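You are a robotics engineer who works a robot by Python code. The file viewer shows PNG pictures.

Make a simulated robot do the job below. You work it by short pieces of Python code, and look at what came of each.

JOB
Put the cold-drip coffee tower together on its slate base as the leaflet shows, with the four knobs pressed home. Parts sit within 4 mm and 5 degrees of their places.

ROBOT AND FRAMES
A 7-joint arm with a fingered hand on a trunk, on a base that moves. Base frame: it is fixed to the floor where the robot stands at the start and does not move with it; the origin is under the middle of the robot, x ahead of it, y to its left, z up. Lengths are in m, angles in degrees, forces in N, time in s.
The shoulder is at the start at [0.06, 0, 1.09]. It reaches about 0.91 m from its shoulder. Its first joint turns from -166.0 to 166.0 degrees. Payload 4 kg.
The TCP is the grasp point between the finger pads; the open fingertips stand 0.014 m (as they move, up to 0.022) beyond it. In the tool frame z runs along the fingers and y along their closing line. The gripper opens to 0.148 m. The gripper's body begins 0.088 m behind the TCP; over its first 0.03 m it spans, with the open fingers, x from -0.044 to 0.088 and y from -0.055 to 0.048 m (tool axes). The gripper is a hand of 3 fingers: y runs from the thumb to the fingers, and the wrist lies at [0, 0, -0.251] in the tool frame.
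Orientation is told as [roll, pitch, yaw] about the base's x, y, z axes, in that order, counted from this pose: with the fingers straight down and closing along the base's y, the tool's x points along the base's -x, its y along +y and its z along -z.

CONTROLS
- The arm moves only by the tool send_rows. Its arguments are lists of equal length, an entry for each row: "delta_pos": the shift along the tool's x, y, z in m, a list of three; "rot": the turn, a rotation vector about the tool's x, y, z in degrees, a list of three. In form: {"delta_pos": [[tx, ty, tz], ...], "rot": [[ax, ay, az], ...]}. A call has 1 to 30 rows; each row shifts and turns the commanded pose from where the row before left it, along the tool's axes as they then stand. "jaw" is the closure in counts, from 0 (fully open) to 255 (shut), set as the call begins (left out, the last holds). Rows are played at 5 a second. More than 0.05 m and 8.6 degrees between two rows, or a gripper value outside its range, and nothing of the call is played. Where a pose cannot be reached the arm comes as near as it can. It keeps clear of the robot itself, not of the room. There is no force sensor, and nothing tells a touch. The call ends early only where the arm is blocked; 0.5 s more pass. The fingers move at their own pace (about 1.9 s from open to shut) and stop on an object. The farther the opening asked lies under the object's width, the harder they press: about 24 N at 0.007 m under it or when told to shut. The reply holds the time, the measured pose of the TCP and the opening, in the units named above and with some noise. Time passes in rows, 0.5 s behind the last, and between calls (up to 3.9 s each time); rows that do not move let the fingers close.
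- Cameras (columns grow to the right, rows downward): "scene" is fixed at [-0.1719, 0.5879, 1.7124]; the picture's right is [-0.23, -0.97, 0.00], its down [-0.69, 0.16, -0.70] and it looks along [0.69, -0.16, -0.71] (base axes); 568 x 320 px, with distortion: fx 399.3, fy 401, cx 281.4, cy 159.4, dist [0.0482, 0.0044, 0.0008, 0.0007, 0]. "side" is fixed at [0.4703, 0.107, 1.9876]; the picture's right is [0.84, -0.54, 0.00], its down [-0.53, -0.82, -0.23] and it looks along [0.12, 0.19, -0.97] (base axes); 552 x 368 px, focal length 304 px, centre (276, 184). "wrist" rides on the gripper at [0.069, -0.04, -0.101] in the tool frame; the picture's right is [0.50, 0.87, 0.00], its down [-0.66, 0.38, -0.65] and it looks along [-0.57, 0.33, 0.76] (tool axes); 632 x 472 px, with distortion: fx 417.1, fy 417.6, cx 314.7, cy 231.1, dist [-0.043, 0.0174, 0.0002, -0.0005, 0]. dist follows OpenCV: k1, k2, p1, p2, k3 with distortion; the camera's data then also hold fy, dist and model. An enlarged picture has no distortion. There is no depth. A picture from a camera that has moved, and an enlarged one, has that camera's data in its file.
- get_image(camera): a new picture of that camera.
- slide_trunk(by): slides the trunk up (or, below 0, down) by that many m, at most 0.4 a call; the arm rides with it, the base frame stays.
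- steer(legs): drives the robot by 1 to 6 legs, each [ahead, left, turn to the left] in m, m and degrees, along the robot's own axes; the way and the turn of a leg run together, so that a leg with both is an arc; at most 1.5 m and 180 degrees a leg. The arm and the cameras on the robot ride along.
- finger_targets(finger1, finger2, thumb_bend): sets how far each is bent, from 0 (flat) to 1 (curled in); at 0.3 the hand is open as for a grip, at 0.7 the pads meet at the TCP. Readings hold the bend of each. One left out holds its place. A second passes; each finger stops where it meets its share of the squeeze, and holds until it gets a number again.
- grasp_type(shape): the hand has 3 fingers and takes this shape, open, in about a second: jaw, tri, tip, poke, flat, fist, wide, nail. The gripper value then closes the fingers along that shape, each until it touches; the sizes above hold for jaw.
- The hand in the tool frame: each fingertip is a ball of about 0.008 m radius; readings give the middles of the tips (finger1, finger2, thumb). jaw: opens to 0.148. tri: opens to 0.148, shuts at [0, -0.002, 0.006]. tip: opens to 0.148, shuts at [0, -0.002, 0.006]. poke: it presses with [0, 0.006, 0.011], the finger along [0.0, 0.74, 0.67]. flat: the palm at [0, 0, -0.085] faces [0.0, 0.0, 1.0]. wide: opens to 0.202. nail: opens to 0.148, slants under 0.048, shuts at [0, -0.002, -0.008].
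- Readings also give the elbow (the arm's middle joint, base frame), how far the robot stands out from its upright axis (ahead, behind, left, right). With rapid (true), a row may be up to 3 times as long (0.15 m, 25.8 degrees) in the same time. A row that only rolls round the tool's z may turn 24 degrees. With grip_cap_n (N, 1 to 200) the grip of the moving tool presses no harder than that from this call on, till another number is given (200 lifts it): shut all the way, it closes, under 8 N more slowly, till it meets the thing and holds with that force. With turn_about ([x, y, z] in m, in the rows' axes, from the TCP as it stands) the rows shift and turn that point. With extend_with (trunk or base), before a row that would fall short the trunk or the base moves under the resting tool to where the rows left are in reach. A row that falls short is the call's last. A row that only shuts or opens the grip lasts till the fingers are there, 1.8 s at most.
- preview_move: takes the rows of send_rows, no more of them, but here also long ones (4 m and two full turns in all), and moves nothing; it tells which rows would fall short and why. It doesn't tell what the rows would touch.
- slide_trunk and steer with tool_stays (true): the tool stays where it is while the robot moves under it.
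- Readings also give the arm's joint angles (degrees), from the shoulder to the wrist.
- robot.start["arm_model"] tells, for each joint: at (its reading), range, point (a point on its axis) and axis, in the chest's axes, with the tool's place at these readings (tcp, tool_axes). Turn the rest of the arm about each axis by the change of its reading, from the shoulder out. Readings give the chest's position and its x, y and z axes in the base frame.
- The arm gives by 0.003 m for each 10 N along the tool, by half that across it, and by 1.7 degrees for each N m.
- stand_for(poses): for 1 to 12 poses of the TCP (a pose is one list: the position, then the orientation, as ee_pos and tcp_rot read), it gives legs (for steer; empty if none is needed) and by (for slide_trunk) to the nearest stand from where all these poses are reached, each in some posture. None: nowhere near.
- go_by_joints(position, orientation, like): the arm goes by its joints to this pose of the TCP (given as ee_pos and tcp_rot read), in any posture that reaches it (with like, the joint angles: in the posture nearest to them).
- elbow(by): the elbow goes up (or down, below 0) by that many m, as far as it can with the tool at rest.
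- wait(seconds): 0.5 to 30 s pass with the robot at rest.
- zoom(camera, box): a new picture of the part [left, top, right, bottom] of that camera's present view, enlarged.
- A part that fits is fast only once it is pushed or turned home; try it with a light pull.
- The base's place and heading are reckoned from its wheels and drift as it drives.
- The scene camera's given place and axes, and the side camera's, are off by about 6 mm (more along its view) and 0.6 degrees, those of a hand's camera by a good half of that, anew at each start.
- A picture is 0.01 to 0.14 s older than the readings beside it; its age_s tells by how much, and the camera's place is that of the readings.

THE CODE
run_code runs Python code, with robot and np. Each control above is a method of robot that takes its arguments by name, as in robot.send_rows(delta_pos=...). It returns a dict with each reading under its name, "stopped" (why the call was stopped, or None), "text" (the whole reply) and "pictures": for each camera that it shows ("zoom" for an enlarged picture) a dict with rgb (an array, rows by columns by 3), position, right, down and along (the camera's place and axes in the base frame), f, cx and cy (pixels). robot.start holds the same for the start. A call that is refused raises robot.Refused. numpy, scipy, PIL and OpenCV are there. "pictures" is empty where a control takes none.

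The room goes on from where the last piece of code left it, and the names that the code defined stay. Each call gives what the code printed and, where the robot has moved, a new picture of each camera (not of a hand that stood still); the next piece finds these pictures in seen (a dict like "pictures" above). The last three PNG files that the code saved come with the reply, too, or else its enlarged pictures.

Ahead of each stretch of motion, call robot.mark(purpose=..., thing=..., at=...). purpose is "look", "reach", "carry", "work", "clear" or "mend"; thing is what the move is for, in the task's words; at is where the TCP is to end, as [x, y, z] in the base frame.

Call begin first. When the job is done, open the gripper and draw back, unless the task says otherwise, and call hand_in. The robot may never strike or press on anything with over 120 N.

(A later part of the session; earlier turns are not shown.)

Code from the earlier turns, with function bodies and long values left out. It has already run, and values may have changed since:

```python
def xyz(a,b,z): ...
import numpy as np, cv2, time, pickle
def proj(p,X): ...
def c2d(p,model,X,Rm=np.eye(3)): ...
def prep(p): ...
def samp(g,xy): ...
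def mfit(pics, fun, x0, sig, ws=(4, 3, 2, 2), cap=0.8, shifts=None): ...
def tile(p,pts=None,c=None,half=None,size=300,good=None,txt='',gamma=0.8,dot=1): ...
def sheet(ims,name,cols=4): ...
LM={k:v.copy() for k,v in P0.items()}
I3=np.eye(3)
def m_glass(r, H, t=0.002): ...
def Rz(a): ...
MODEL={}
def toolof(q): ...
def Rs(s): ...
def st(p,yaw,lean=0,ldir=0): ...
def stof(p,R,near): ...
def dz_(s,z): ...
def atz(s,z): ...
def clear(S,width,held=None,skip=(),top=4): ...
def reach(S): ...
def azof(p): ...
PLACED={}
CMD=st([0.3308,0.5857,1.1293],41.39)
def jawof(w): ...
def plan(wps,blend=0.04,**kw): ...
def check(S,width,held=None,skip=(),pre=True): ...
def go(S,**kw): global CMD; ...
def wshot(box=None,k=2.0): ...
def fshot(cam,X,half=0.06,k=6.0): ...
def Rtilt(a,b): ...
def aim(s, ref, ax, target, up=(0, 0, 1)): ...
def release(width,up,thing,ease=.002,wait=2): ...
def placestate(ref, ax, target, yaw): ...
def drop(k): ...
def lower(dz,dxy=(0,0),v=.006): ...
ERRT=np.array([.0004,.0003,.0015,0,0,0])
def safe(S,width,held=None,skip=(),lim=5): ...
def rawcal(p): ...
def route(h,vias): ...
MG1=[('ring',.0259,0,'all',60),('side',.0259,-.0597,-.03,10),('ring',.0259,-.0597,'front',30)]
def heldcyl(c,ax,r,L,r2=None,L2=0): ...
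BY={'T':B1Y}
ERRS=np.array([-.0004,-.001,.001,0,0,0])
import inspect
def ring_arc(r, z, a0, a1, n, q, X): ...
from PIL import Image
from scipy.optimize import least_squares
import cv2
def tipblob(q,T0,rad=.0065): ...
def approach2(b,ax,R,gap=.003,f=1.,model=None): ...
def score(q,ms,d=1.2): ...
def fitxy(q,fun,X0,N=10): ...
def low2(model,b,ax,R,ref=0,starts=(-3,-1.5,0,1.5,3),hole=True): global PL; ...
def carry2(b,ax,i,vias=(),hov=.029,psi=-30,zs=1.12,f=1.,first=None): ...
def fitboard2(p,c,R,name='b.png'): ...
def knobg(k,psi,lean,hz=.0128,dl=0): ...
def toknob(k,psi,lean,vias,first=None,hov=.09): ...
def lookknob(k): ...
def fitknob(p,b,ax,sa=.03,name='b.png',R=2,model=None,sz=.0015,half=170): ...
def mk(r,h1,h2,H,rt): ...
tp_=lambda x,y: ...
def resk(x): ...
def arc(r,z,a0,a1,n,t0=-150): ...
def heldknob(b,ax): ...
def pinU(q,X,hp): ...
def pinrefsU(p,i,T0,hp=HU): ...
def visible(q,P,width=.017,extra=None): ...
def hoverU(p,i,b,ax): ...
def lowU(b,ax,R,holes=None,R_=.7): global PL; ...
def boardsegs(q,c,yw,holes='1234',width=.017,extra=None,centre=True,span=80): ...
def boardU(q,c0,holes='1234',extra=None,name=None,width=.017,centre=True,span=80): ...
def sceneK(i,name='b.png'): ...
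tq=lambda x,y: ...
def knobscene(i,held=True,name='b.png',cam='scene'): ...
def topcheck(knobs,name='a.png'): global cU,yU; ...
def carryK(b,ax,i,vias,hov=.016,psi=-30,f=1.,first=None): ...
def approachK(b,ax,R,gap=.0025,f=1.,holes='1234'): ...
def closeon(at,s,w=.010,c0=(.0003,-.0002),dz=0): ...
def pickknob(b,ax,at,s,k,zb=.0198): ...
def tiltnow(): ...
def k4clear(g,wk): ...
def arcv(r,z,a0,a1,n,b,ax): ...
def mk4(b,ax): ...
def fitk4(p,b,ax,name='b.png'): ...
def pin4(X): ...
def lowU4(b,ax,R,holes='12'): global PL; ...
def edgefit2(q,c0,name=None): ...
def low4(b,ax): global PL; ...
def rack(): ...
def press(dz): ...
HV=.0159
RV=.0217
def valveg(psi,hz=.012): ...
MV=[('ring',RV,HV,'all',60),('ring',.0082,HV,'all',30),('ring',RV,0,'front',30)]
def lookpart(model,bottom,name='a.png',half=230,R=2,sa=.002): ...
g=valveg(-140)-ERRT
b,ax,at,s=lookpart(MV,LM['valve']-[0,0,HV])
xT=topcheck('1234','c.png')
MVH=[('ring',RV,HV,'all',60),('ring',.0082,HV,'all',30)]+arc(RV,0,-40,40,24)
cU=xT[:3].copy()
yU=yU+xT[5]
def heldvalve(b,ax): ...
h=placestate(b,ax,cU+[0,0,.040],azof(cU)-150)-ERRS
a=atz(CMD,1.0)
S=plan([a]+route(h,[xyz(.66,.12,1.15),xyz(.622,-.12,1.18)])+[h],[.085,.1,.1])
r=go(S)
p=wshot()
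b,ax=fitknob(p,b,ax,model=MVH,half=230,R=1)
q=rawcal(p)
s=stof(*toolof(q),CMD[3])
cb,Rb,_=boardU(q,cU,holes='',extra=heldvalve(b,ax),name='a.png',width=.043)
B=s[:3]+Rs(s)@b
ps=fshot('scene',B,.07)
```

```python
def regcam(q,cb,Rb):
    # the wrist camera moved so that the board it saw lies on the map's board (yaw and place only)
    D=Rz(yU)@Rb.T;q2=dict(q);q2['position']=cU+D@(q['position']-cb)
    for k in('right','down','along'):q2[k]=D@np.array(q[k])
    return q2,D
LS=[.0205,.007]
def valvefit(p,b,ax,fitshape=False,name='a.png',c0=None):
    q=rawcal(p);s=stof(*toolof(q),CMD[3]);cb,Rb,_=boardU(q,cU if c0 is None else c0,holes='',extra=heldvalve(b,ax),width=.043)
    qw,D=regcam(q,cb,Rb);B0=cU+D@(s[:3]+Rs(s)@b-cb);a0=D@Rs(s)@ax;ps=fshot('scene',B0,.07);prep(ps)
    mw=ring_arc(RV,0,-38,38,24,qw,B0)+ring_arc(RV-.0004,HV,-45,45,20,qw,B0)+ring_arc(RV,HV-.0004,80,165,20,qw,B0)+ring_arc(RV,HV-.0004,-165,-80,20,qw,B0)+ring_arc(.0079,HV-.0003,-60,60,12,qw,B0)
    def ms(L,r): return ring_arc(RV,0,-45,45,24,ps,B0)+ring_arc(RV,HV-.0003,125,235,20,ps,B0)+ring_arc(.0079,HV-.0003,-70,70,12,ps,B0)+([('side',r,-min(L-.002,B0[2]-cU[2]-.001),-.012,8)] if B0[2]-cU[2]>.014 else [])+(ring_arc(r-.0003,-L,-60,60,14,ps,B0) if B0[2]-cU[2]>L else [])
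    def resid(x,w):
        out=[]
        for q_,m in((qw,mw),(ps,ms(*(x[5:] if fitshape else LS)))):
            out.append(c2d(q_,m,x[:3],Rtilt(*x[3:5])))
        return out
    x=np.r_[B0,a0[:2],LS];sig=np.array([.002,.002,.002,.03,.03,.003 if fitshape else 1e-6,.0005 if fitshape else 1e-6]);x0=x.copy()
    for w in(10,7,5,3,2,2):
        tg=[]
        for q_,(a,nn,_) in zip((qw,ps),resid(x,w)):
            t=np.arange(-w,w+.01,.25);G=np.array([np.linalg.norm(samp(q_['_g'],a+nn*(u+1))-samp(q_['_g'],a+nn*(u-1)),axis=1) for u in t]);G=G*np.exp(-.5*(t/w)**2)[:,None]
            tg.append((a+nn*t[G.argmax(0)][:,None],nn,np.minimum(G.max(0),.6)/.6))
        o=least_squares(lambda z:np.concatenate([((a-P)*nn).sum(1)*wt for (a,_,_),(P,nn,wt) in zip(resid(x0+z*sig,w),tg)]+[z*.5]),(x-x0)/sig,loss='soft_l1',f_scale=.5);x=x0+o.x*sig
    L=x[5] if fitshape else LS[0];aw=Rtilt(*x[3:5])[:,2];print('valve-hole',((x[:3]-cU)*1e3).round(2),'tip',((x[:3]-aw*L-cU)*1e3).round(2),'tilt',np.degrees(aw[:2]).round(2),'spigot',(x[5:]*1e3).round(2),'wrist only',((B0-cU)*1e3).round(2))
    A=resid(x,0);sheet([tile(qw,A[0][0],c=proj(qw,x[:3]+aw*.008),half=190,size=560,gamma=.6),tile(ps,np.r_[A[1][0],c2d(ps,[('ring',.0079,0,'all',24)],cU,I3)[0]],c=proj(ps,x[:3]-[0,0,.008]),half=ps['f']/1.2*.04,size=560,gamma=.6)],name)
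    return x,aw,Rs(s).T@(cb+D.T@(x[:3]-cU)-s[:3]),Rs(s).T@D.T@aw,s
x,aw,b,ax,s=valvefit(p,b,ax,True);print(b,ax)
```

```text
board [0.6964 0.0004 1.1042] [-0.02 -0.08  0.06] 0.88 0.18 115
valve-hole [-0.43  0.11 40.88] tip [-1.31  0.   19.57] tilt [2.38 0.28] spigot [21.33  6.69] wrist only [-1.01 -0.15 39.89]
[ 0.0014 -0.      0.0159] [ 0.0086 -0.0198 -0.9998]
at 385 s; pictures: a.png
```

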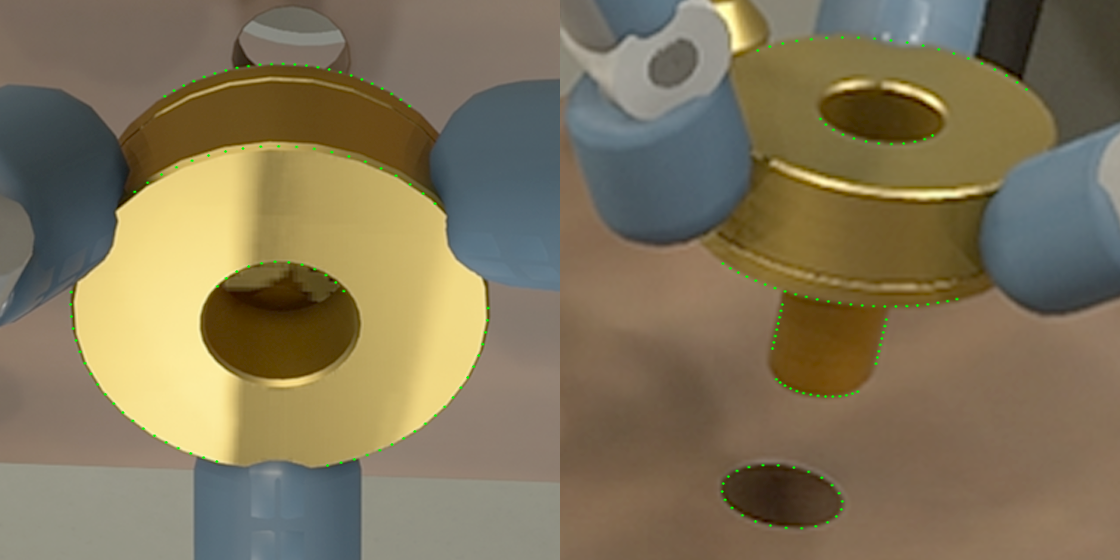

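```python
LS=[.0213,.0067]
tip=b-ax*LS[0];tipw=s[:3]+Rs(s)@tip;target=tipw-(x[:3]-aw*LS[0]-cU)+[0,0,.0028]
g=aim(s,tip,ax,target);S=plan([dz_(g,.007),g],.005,v=.007,acc=.004,w=2.);print(g,reach(S).max());go(S)
p=wshot();x,aw,b,ax,s=valvefit(p,b,ax)
```

```text
[   0.6974    0.0016    1.1435 -181.1261    0.6934    0.6386] 0.6224685245338404
t 385.8 read-cmd [ 0.2 -2.3  1.7] [-0.3  0.   0.1] w 0.0428 q [-82, -46, -126, 58, -34, 88, 78]
board [0.6985 0.0017 1.105 ] [ 0.02 -0.02  0.1 ] 0.9 0.15 97
valve-hole [ 1.87 -0.98 24.36] tip [ 1.87 -1.09  3.06] tilt [-0.01  0.29] spigot [21.3  6.7] wrist only [ 1.93 -0.93 24.46]
at 386 s; pictures: scene, wrist, side, a.png
```

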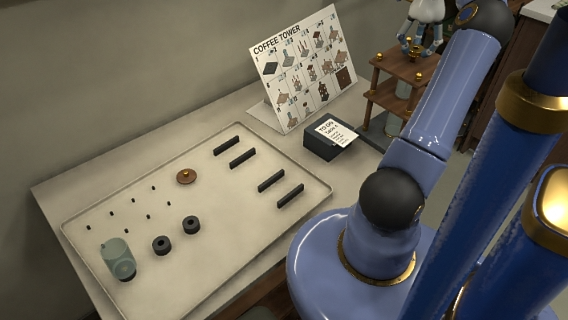

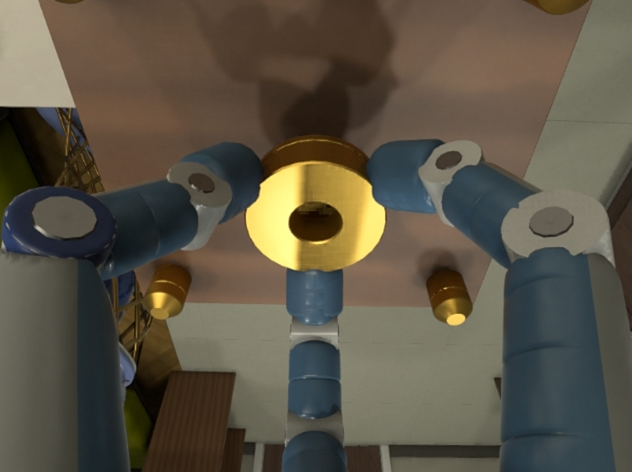

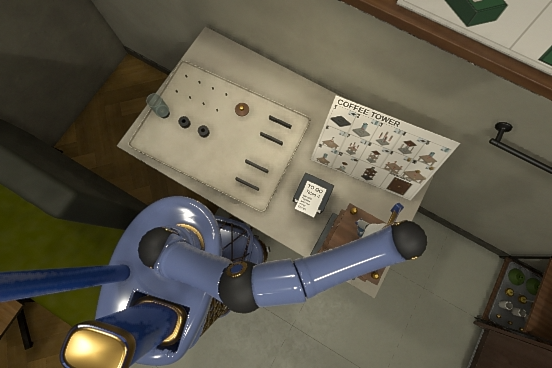

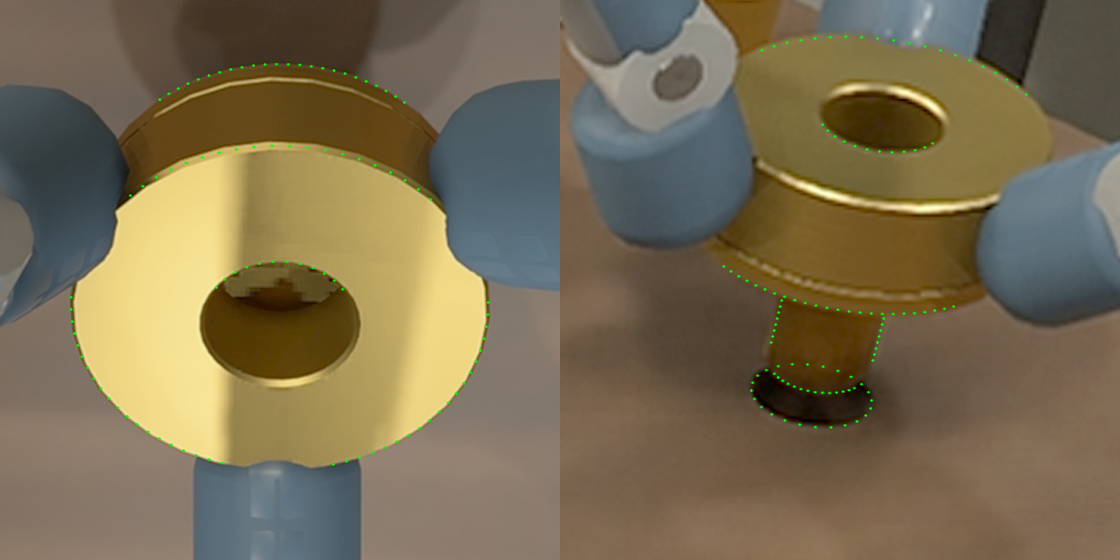

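```python
g=CMD.copy();g[:3]+=[-.0017,.001,-.0014];go(plan([g],v=.002,acc=.002))
p=wshot();x,aw,b,ax,s=valvefit(p,b,ax)
```

```text
t 386.5 read-cmd [-1.1 -1.1  1.9] [-0.4  0.   0.1] w 0.0428 q [-81, -45, -126, 60, -34, 88, 78]
board [0.6972 0.0012 1.1059] [ 0.02 -0.01  0.05] 0.91 0.12 95
valve-hole [-0.64  0.06 22.67] tip [-0.72 -0.01  1.37] tilt [0.23 0.21] spigot [21.3  6.7] wrist only [-0.7   0.01 22.58]
at 387 s; pictures: scene, wrist, side, a.png
```

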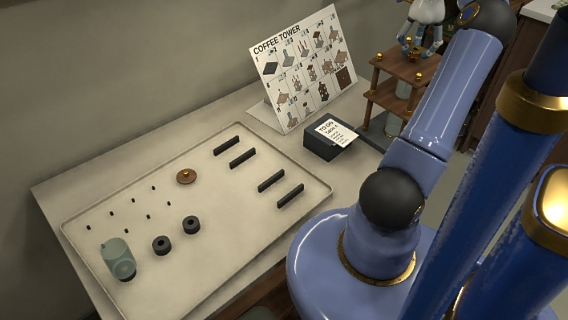

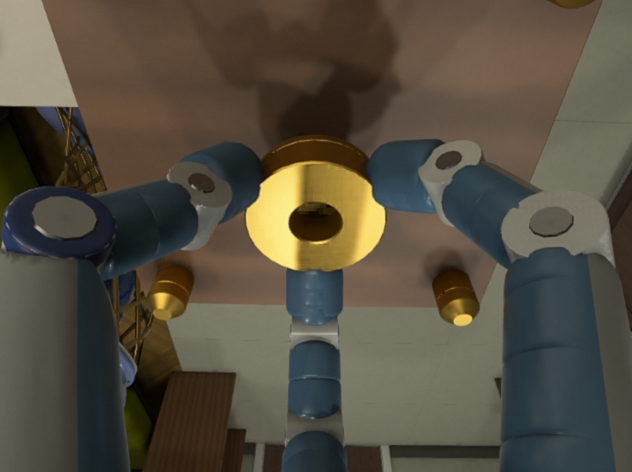

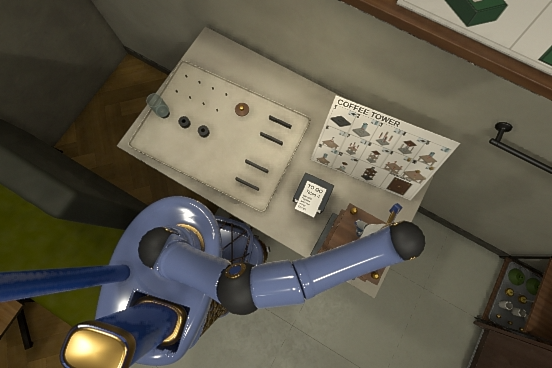

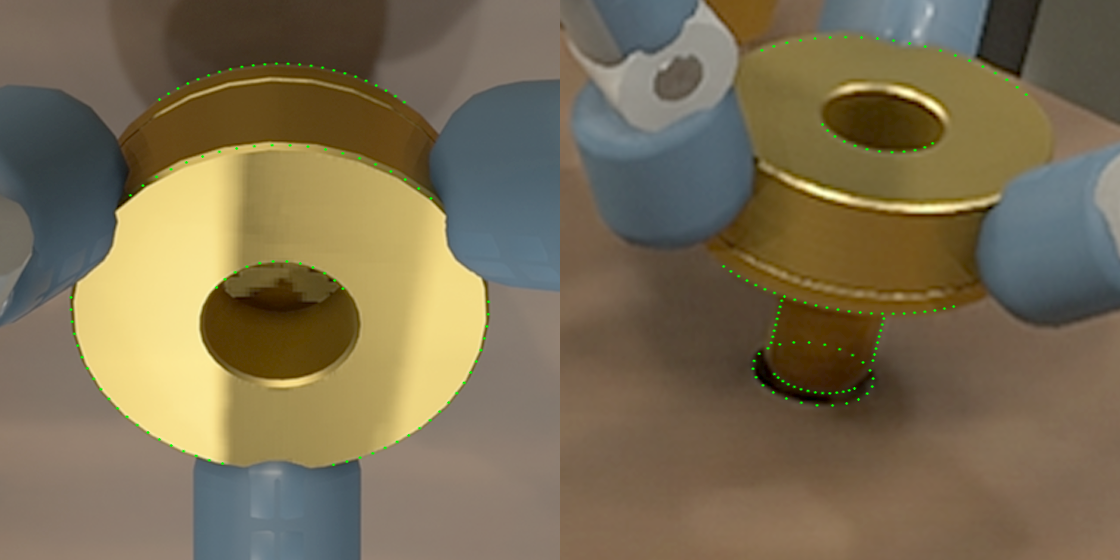

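```python
r=lower(.006,(.0004,0),v=.003)
p=wshot();x,aw,b2,ax2,s=valvefit(p,b,ax);print((b2-b)*1e3)
```

```text
t 387.4 read-cmd [-1.1 -2.9  2. ] [-0.4  0.   0.1] w 0.0428 q [-81, -46, -126, 60, -34, 87, 78]
board [0.6971 0.001  1.1057] [-0.02  0.08  0.01] 0.95 0.19 97
valve-hole [-0.14 -0.11 17.83] tip [-0.11 -0.23 -3.47] tilt [-0.09  0.34] spigot [21.3  6.7] wrist only [-0.2  -0.14 17.78]
[ 0.057  -0.0322 -0.0553]
at 387 s; pictures: scene, wrist, side, a.png
```

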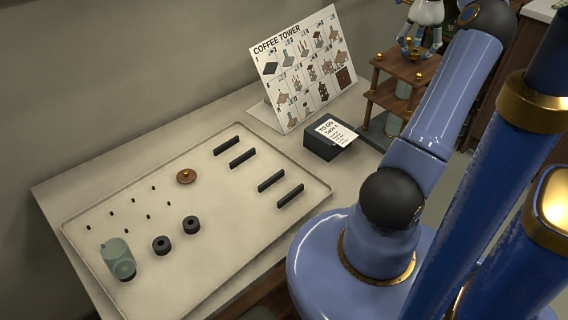

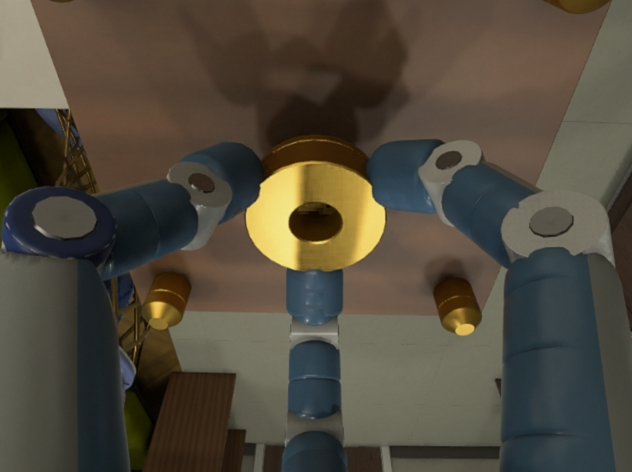

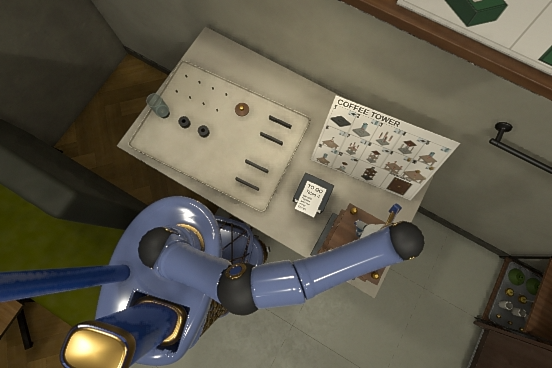

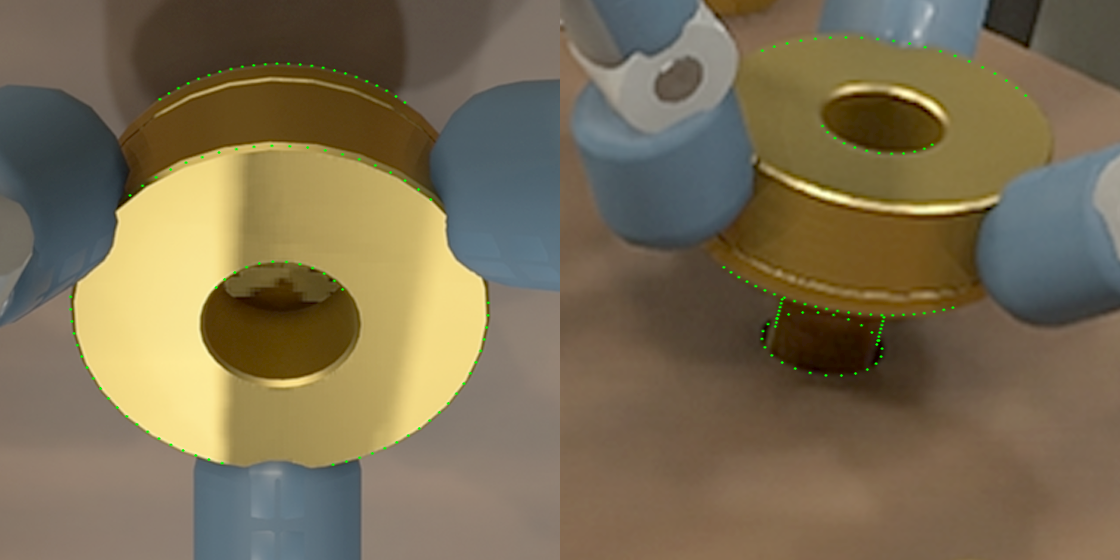

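```python
r=lower(.0177,v=.005)
p=wshot();x,aw,b3,ax3,s=valvefit(p,b2,ax2);print((b3-b2)*1e3);rack()
```

```text
t 389.2 read-cmd [-0.2 -3.   3.2] [-0.4  0.   0.1] w 0.0428 q [-80, -46, -126, 63, -35, 84, 79]
board [0.6972 0.0003 1.1055] [-0.04  0.02 -0.03] 0.9 0.17 81
valve-hole [ 0.08 -0.35  0.18] tip [ -0.34  -0.79 -21.11] tilt [1.12 1.2 ] spigot [21.3  6.7] wrist only [0.58 0.   0.53]
[-0.4953  0.3696  0.3439]
corners moved [[-0.0, 0.3, 0.0], [0.2, 0.4, 0.1], [0.1, 0.1, -0.0], [0.3, 0.2, 0.1]] 0.51
at 389 s; pictures: scene, wrist, side, a.png
```

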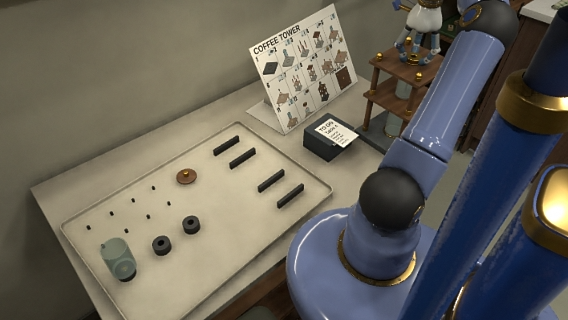

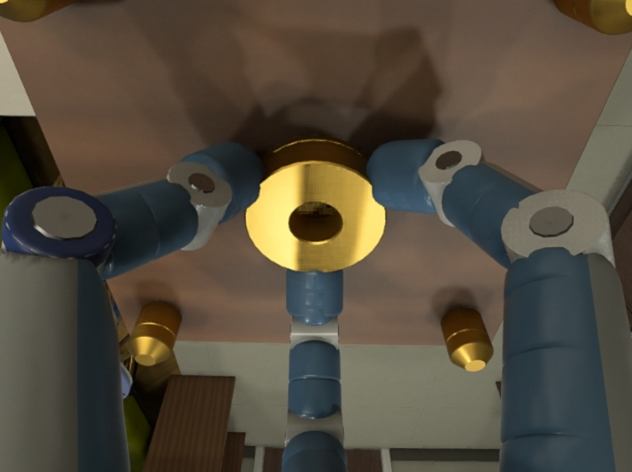

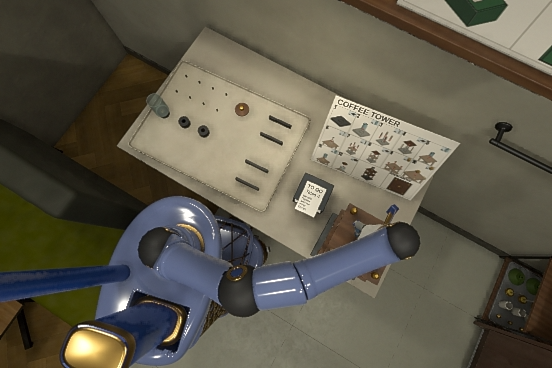

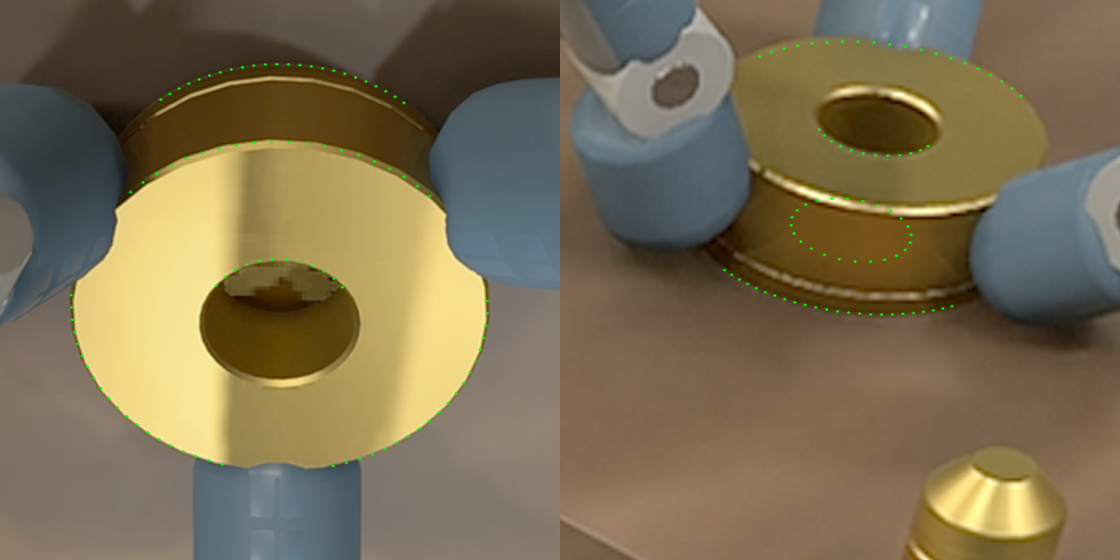

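```python
PLACED['valve2']=[('c',cU.copy(),.022,1.105,1.1215)]
r=release(.062,.05,'brass valve',ease=.0015)
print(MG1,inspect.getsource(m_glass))
HG=.0886;RG=.0288
def g2g(psi,below=.028,lean=0):
    P=LM['g2top']-[0,0,below];s=st(P,azof(P)+psi,lean,azof(P));s[:3]-=Rs(s)@[0,0,.006];return s
for psi in(-170,-150,-130,-110):
    g=g2g(psi);c=clear(np.array([dz_(g,.1),dz_(g,.05),dz_(g,.02),g]),.078,None,('tray',),3);print(psi,[(a,b) for a,b,_,_ in c],reach(np.array([g,dz_(g,.3)])))
ims=[]
for cam in('side','scene'):
    p_=fshot(cam,LM['g2top']-[0,0,.05],.09);prep(p_);ims.append(tile(p_,c2d(p_,MODEL['g2top'],LM['g2top'],I3)[0],c=proj(p_,LM['g2top']-[0,0,.05]),half=p_['f']/1.08*.075,size=600,gamma=.7))
sheet(ims,'a.png')
```

```text
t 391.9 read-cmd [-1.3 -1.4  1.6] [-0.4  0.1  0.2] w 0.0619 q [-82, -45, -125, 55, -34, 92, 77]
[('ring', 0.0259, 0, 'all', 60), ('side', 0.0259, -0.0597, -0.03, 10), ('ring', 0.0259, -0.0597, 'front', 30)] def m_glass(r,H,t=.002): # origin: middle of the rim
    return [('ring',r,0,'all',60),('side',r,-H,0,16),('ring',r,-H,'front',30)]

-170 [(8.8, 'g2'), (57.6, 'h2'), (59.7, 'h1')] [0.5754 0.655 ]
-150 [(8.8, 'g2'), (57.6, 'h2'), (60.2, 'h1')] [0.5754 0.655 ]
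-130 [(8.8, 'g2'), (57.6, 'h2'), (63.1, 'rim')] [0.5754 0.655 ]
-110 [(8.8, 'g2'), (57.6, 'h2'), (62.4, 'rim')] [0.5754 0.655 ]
at 392 s; pictures: scene, wrist, side, a.png
```

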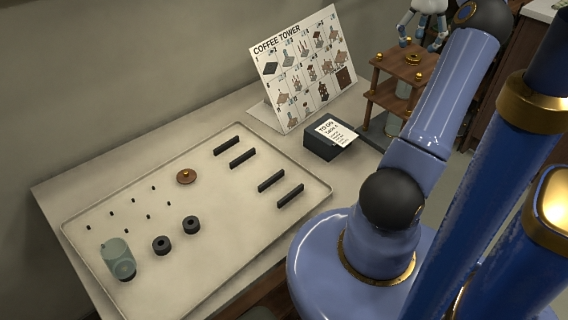

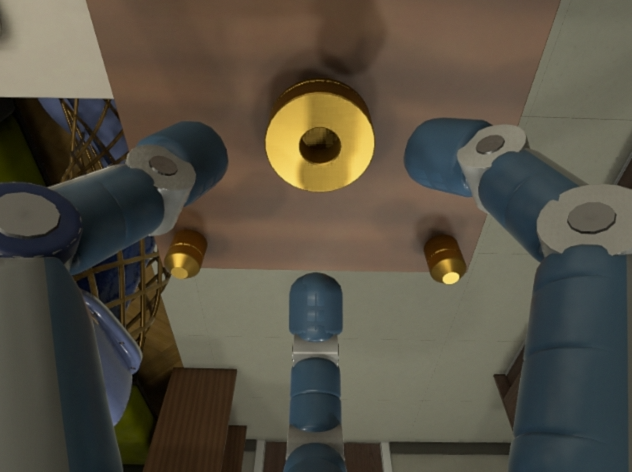

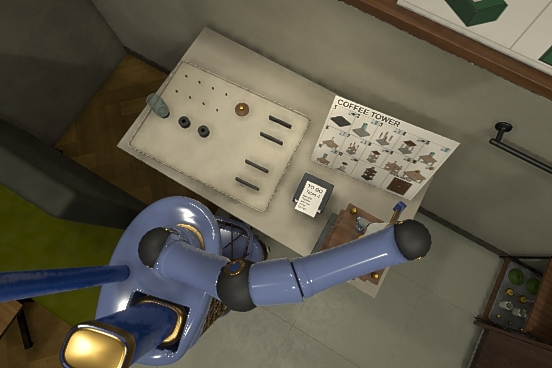

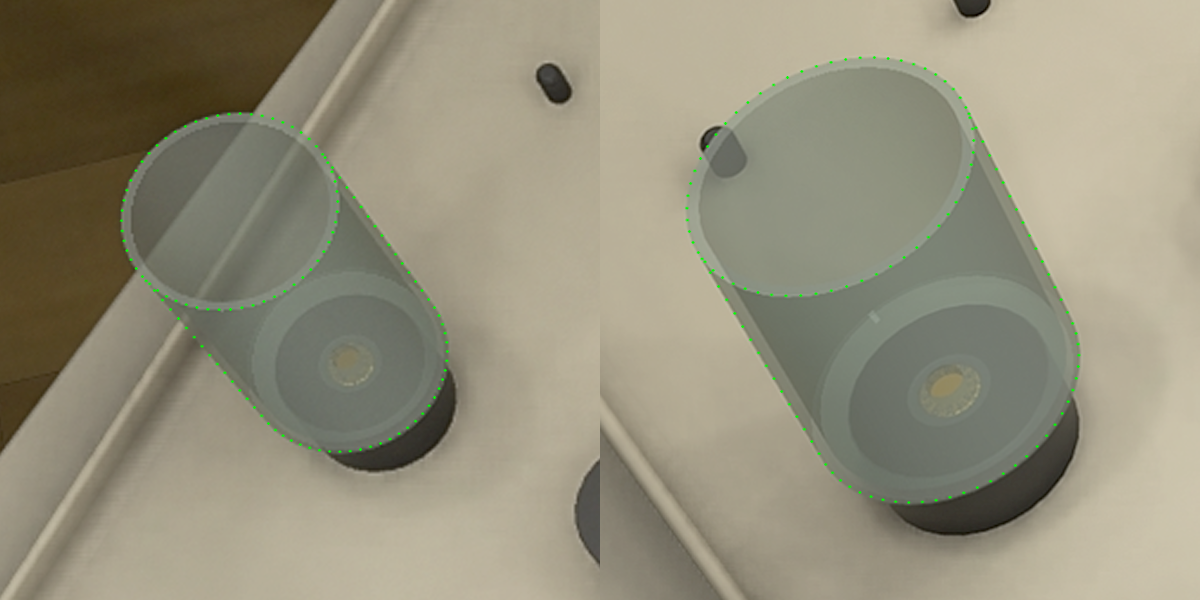

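```python
HG=.0856
MG=[('ring',RG,HG,'all',70),('ring',RG,0,'front',36),('side',RG,.002,.04,14)]
g=g2g(-150)-ERRT;h=dz_(g,.11)
S=plan(route(h,[xyz(.63,-.08,1.172)])+[h,g],[.1,.06],slow=lambda D:np.where(np.linalg.norm(D[:,:3]-g[:3],axis=1)<.05,.018,1))
check(S,.078,skip=('tray',));safe(S,.078,skip=('tray',));robot.mark(purpose='reach',thing='big glass',at=g[:3].tolist());r=go(S,jaw=jawof(.078))
b,ax,at,s=lookpart(MG,LM['g2top']-[0,0,HG],half=480)
```

```text
rows 27 reach 0.401..0.617 psi -158..-142 clear [(8.4, 'g2', 25, 14), (26.3, 'K3', 3, 29), (31.6, 'K1', 3, 14), (32.9, 'valve2', 2, 14)]
rows 27 reach 0.617 clear [(8.4, 'g2'), (26.3, 'K3'), (31.6, 'K1')]
t 397.7 read-cmd [1.4 0.5 4.2] [-0.2  0.1 -0.2] w 0.0768 q [-51, 58, -35, 72, 35, 60, 39]
in hand [ 0.19 -1.77 64.67] axis [-0.003   0.0015 -1.    ] fit 0.99 0.24 sd [0.06 0.06 0.07]
at tips [ 0.0105 -1.6864  5.    ] map [ 0.7972 -2.3448  5.    ] bottom 65.87546902161974 64.67261870380761
at 398 s; pictures: scene, wrist, side, a.png
```

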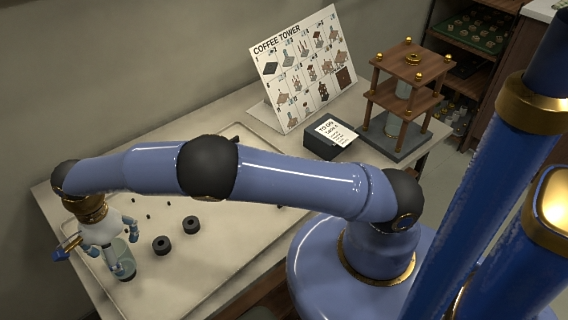

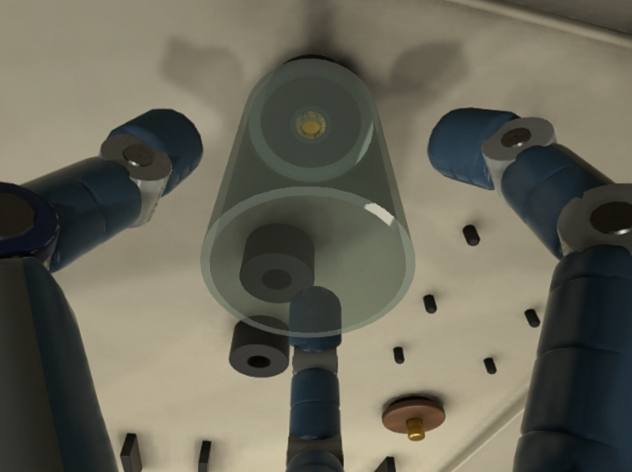

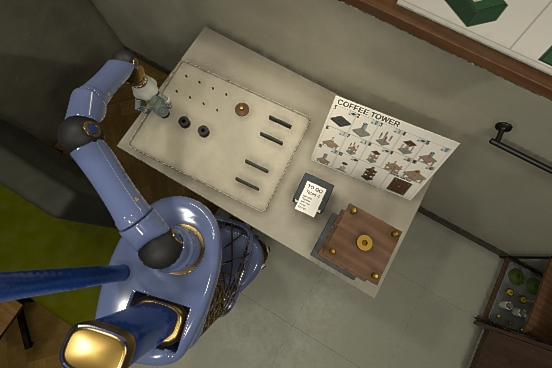

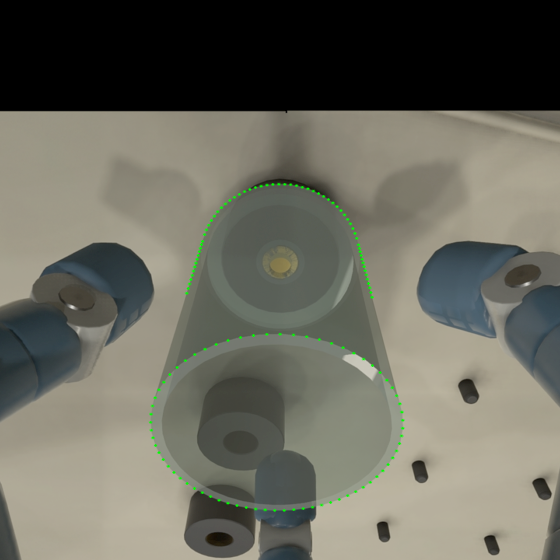

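```python
xT=topcheck('1234','c.png')
pics=[fshot(c_,cU+[0,0,.01],.06) for c_ in('side','scene')];[prep(q_) for q_ in pics]
y,sd,fr,rms=mfit(pics,lambda y:[(MV,y[:3],Rtilt(*y[3:]))],[*cU,0,0],[.001,.001,.001,.01,.01],(3,2,1.5,1.5));VB=y[:3].copy();print('valve-board',((VB-xT[:3])*1e3).round(2),np.degrees(y[3:]).round(2),fr)
sheet([tile(q_,c2d(q_,MV,VB,Rtilt(*y[3:]))[0],size=420,gamma=.65) for q_ in pics],'c.png')
closeon(at,s,w=.050)
robot.mark(purpose='carry',thing='big glass',at=dz_(CMD,.034)[:3].tolist())
r=go(plan([dz_(CMD,.034)],v=.012,acc=.005));print(r['fingertips'])
p=wshot();b,ax=fitknob(p,b-np.r_[at[:2],0]+[.0003,-.0002,-.0015],ax,model=MG,half=480)
ps=fshot('scene',LM['g2top']-[0,0,.06],.07);sheet([tile(ps,np.array([proj(ps,LM['g2top'])]),c=proj(ps,LM['g2top']-[0,0,.06]),half=ps['f']/1.08*.06,size=600,gamma=.6)],'a.png')
```

```text
board [0.6979 0.0012 1.1049] [-0.18 -0.29  0.04] 0.8 0.36
knob 1 from hole [0.43 0.28 1.16] tilt [ 0.4 -0.2] 0.8
knob 2 from hole [0.47 0.25 0.55] tilt [ 0.3 -0.2] 0.79
knob 3 from hole [0.41 0.76 1.39] tilt [ 0.3 -0.3] 0.82
knob 4 from hole [0.22 0.27 0.98] tilt [ 0.3 -0.1] 0.76
valve-board [ 0.18 -0.    0.26] [0.   0.11] 0.8166666666666667
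t 399.5 read-cmd [2.7 1.3 3.7] [-0.2  0.1 -0.1] w 0.0548 q [-51, 58, -35, 72, 35, 60, 39]
[[0.0282, 0.0167, 0.0051], [-0.0289, 0.0169, 0.0051], [-0.0001, -0.0344, 0.0054]]
t 401.0 read-cmd [ 1.3 -1.1  3. ] [-0.2  0.1 -0.1] w 0.0548 q [-51, 55, -36, 72, 33, 63, 40]
[[0.0282, 0.0167, 0.0051], [-0.0289, 0.0169, 0.0051], [-0.0001, -0.0344, 0.0054]]
in hand [ 0.32  0.16 64.82] axis [ 0.0035 -0.0102 -0.9999] fit 0.93 0.21 sd [0.07 0.06 0.07]
at 401 s; pictures: scene, wrist, side, c.png, b.png, a.png
```

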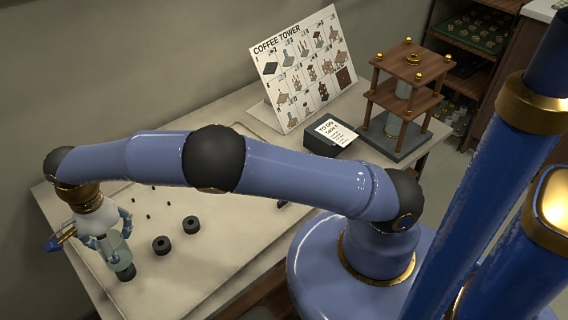

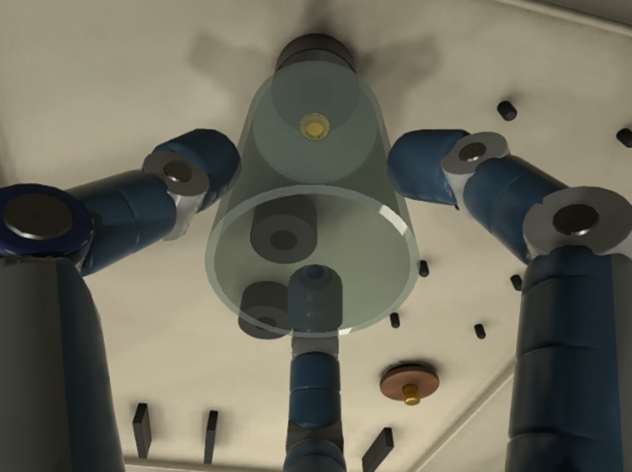

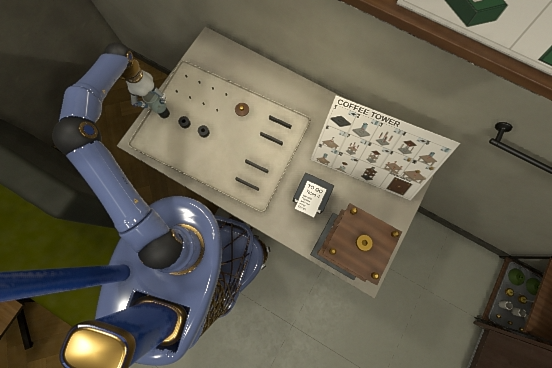

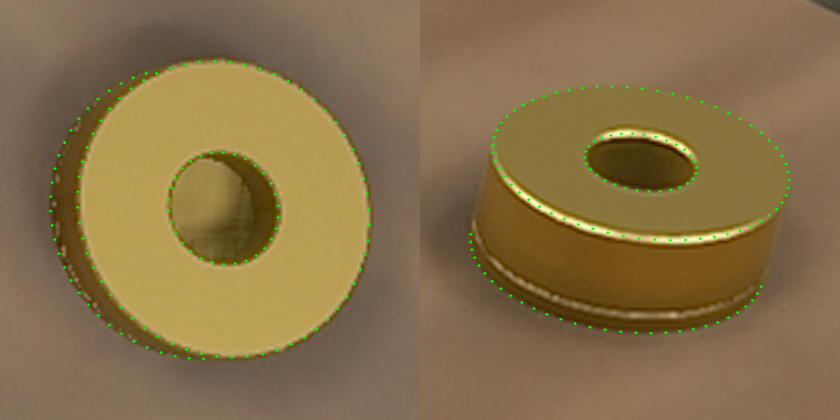

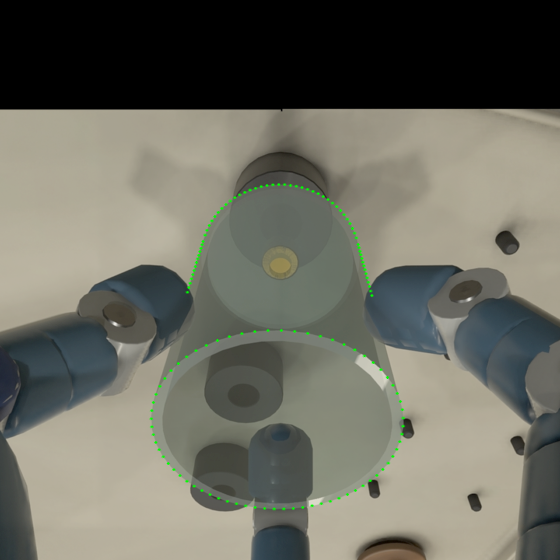

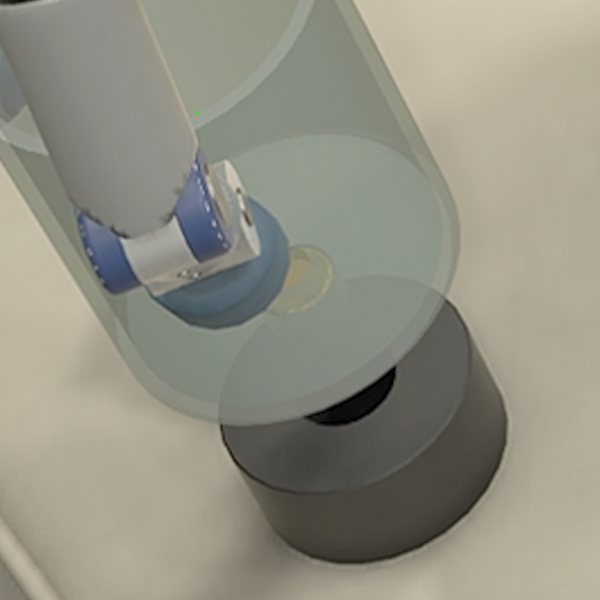

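```python
drop('g2');drop('g2top');VT=VB+[0,0,HV]
def heldglass(b,ax): return np.r_[heldcyl(b+ax*.05,ax,RG,.05),[[*(b-ax*t),.0075] for t in(.004,.010,.015)]]
h=placestate(b,ax,VT+[0,0,.033],azof(VT)-150)-ERRS
a=atz(CMD,1.06)
S=plan([a]+route(h,[xyz(.68,.2,1.20),xyz(.622,-.10,1.232)])+[h],[.085,.1,.1],v=.04,acc=.012);check(S[1:],.055,heldglass(b,ax));safe(S[1:],.055,heldglass(b,ax),lim=9)
robot.mark(purpose='carry',thing='big glass',at=dz_(h,-.033)[:3].tolist());r=go(S)
p=wshot();b,ax=fitknob(p,b,ax,model=MG,half=480,R=1)
q=rawcal(p);s=stof(*toolof(q),CMD[3]);cb,Rb,_=boardU(q,cU,holes='',extra=heldglass(b,ax),name='a.png',width=.055,centre=False);B=s[:3]+Rs(s)@b;print('glass-valve top',((B-cb-(VT-cU))*1e3).round(2),'axis',np.degrees(Rs(s)@ax)[:2].round(2))
ps=fshot('scene',B,.07);prep(ps);sheet([tile(ps,np.r_[c2d(ps,MG,B-cb+cU,I3)[0][::2],c2d(ps,MV,VB,I3)[0][::2]],c=proj(ps,B-[0,0,.012]),half=ps['f']/1.2*.05,size=700,gamma=.6)],'c.png')
```

```text
rows 28 reach 0.456..0.643 psi -157..-142 clear [(9.1, 'valve2', 28, 'held'), (20.5, 'h2', 0, 'held'), (25.7, 'board2', 28, 'held'), (40.5, 'K1', 24, 'held')]
rows 28 reach 0.643 clear [(9.1, 'valve2'), (20.5, 'h2'), (25.7, 'board2')]
t 407.3 read-cmd [-0.2 -1.5  0.7] [-0.3 -0.3  0. ] w 0.0547 q [-88, -48, -121, 40, -41, 105, 75]
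in hand [ 0.58  0.06 64.46] axis [ 0.0072 -0.0089 -0.9999] fit 0.93 0.22 sd [0.07 0.06 0.09]
board [0.698  0.0007 1.1064] [-0.02  0.03 -0.11] 0.91 0.14 57
glass-valve top [ 0.46 -0.   33.02] axis [ 0.54 -0.05]
at 407 s; pictures: scene, wrist, side, b.png, a.png, c.png
```

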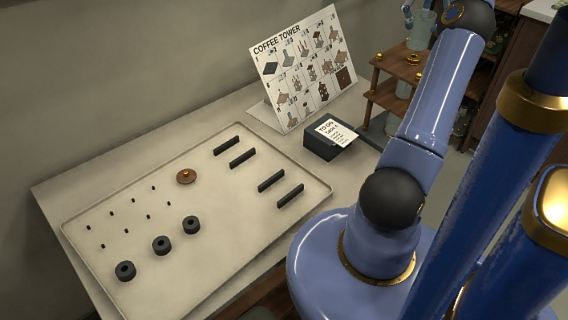

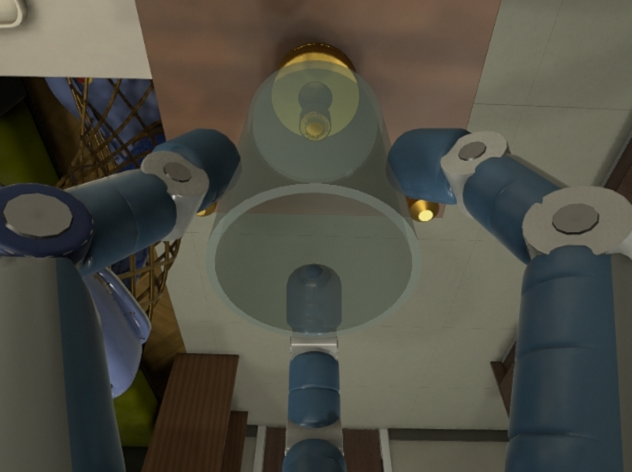

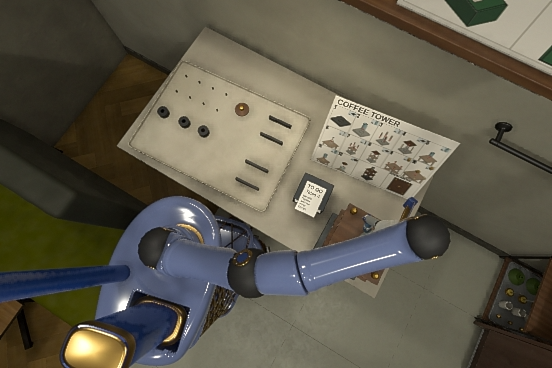

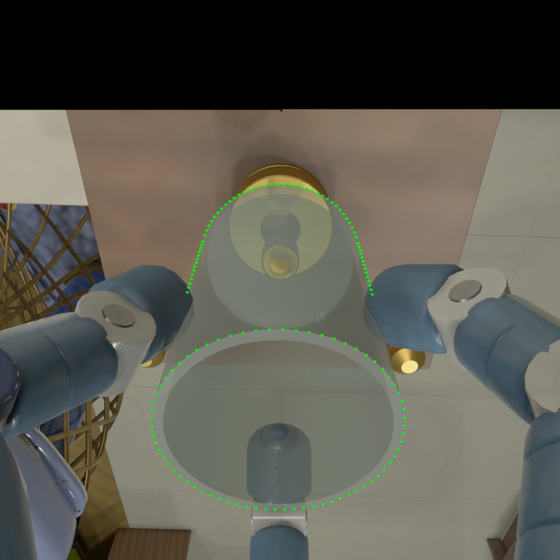

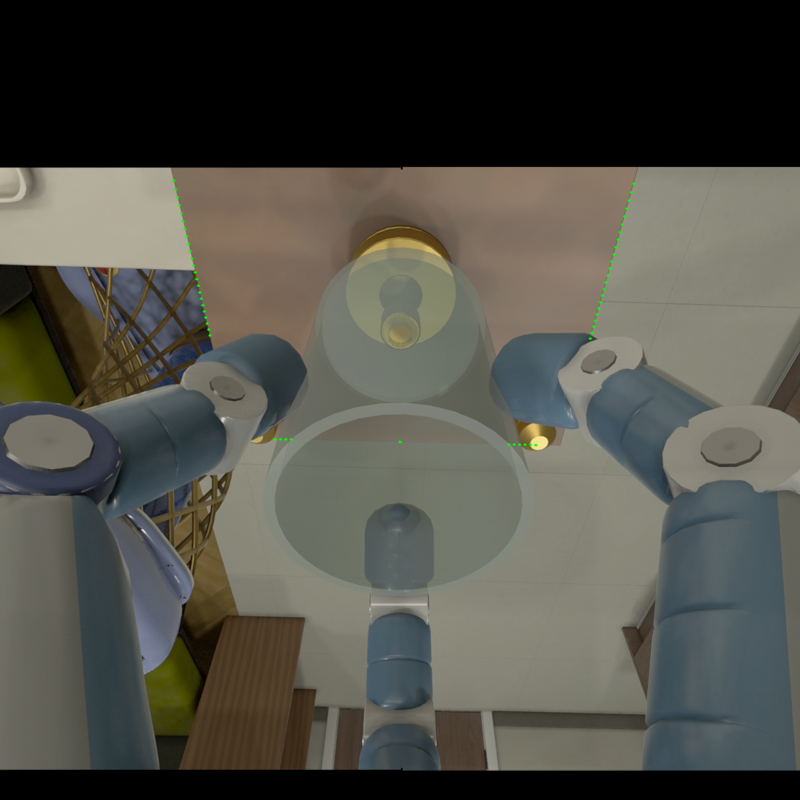

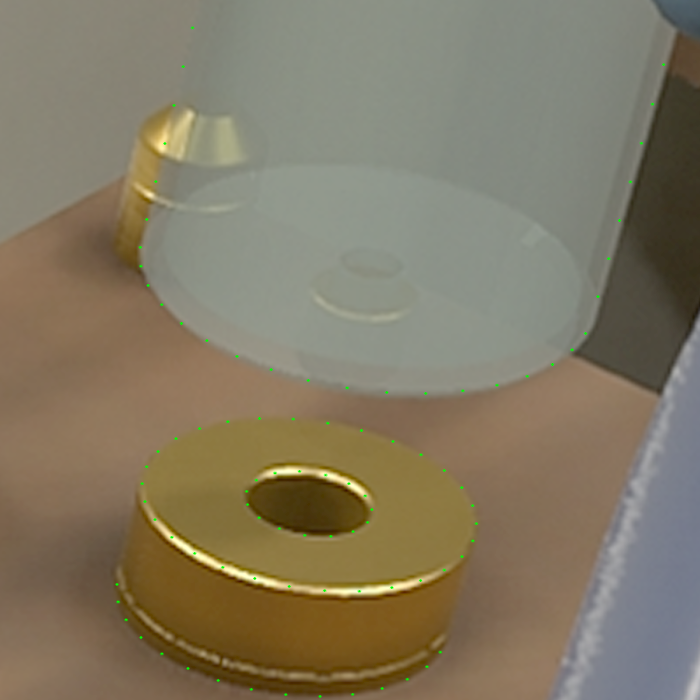

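```python
Bm=B-cb+cU
def enh(q_,c,half,pts,size=600):
    x0,y0=int(c[0]-half),int(c[1]-half);im=q_['rgb'][y0:y0+2*half,x0:x0+2*half].astype(np.float32);im=cv2.GaussianBlur(im,(0,0),1.);im=cv2.resize(im,(size,size),interpolation=cv2.INTER_CUBIC)
    m=im[size//4:3*size//4,size//4:3*size//4].reshape(-1,3);lo,hi=np.percentile(m,2,axis=0),np.percentile(m,97,axis=0);im=np.clip((im-lo)/(hi-lo)*200+25,0,255).astype(np.uint8)
    for u,v in pts: cv2.circle(im,(int((u-x0+.5)*size/2/half),int((v-y0+.5)*size/2/half)),1,(255,0,0),-1)
    return im
ms=[('ring',.0067,-.0125,'front',10),('ring',.0067,0,'front',8)]
i1=enh(ps,proj(ps,Bm-[0,0,.006]),int(ps['f']/1.2*.022),c2d(ps,ms,Bm,I3)[0]);i2=enh(q,proj(q,B-[0,0,.01]),80,np.r_[c2d(q,ms,B,I3)[0],c2d(q,[('ring',.0082,0,'all',20)],VT-cU+cb,I3)[0]])
Image.fromarray(np.hstack([i1,i2])).save('a.png')
```

```text
at 407 s; pictures: a.png
```

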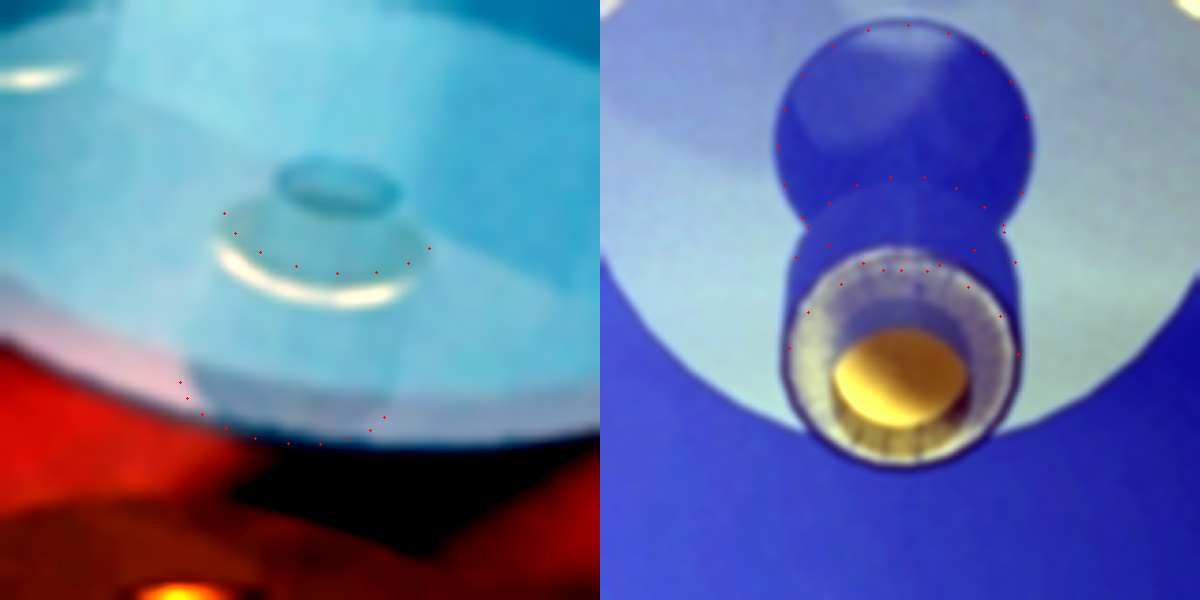

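```python
def glasscheck(b,ax):
    p=wshot();b,ax=fitknob(p,b,ax,model=MG,half=480,R=.5,name=None);q=rawcal(p);s=stof(*toolof(q),CMD[3]);B=s[:3]+Rs(s)@b;aw=Rs(s)@ax
    cb,Rb,_=boardU(q,cU,holes='',extra=heldglass(b,ax),width=.055,centre=False);V=cb+(VT-cU)
    fv=lambda X:[(ring_arc(RV-.0002,0,-150,150,60,q,V)+ring_arc(.0082,0,-70,70,16,q,V),X,I3)];V2,fr,rms=fitxy(q,fv,V,3)
    print('glass-valve by edges',((B-V)*1e3).round(2),'by valve',((B-V2)*1e3).round(2),round(fr,2),'tip',((B-aw*.0123-V2)*1e3).round(2),'axis',np.degrees(aw[:2]).round(2))
    ps=fshot('scene',B,.07);prep(ps);Bm=VT+B-V2
    i1=tile(ps,np.r_[c2d(ps,MG,Bm,I3)[0][::2],c2d(ps,MV,VB,I3)[0][::2]],c=proj(ps,VT+[0,0,.008]),half=ps['f']/1.2*.04,size=560,gamma=.6)
    i2=tile(q,np.r_[c2d(q,*fv(V2)[0])[0],c2d(q,[('ring',.0069,-.0123,'front',12)],B,I3)[0]],c=proj(q,V2),half=140,size=560,gamma=.6);sheet([i1,i2],'a.png');return b,ax,B-V2
g=CMD.copy();g[:3]+=[-.0003,0,-.018];go(plan([dz_(g,.008),g],.005,v=.007,acc=.004))
b1,ax1,e=glasscheck(b,ax)
```

```text
t 408.4 read-cmd [ 0.6 -1.4  2.5] [-0.3 -0.3 -0.1] w 0.0547 q [-85, -48, -120, 45, -40, 101, 77]
in hand [ 0.63  0.02 64.45] axis [ 0.007  -0.0085 -0.9999] fit 0.96 0.22 sd [0.07 0.06 0.09]
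board [0.6974 0.0007 1.1066] [-0.06 -0.   -0.07] 0.84 0.13 73
glass-valve by edges [ 0.51  0.4  15.89] by valve [ 0.44  0.54 15.89] 0.66 tip [0.34 0.53 3.59] axis [0.46 0.05]
at 408 s; pictures: scene, wrist, side, a.png
```

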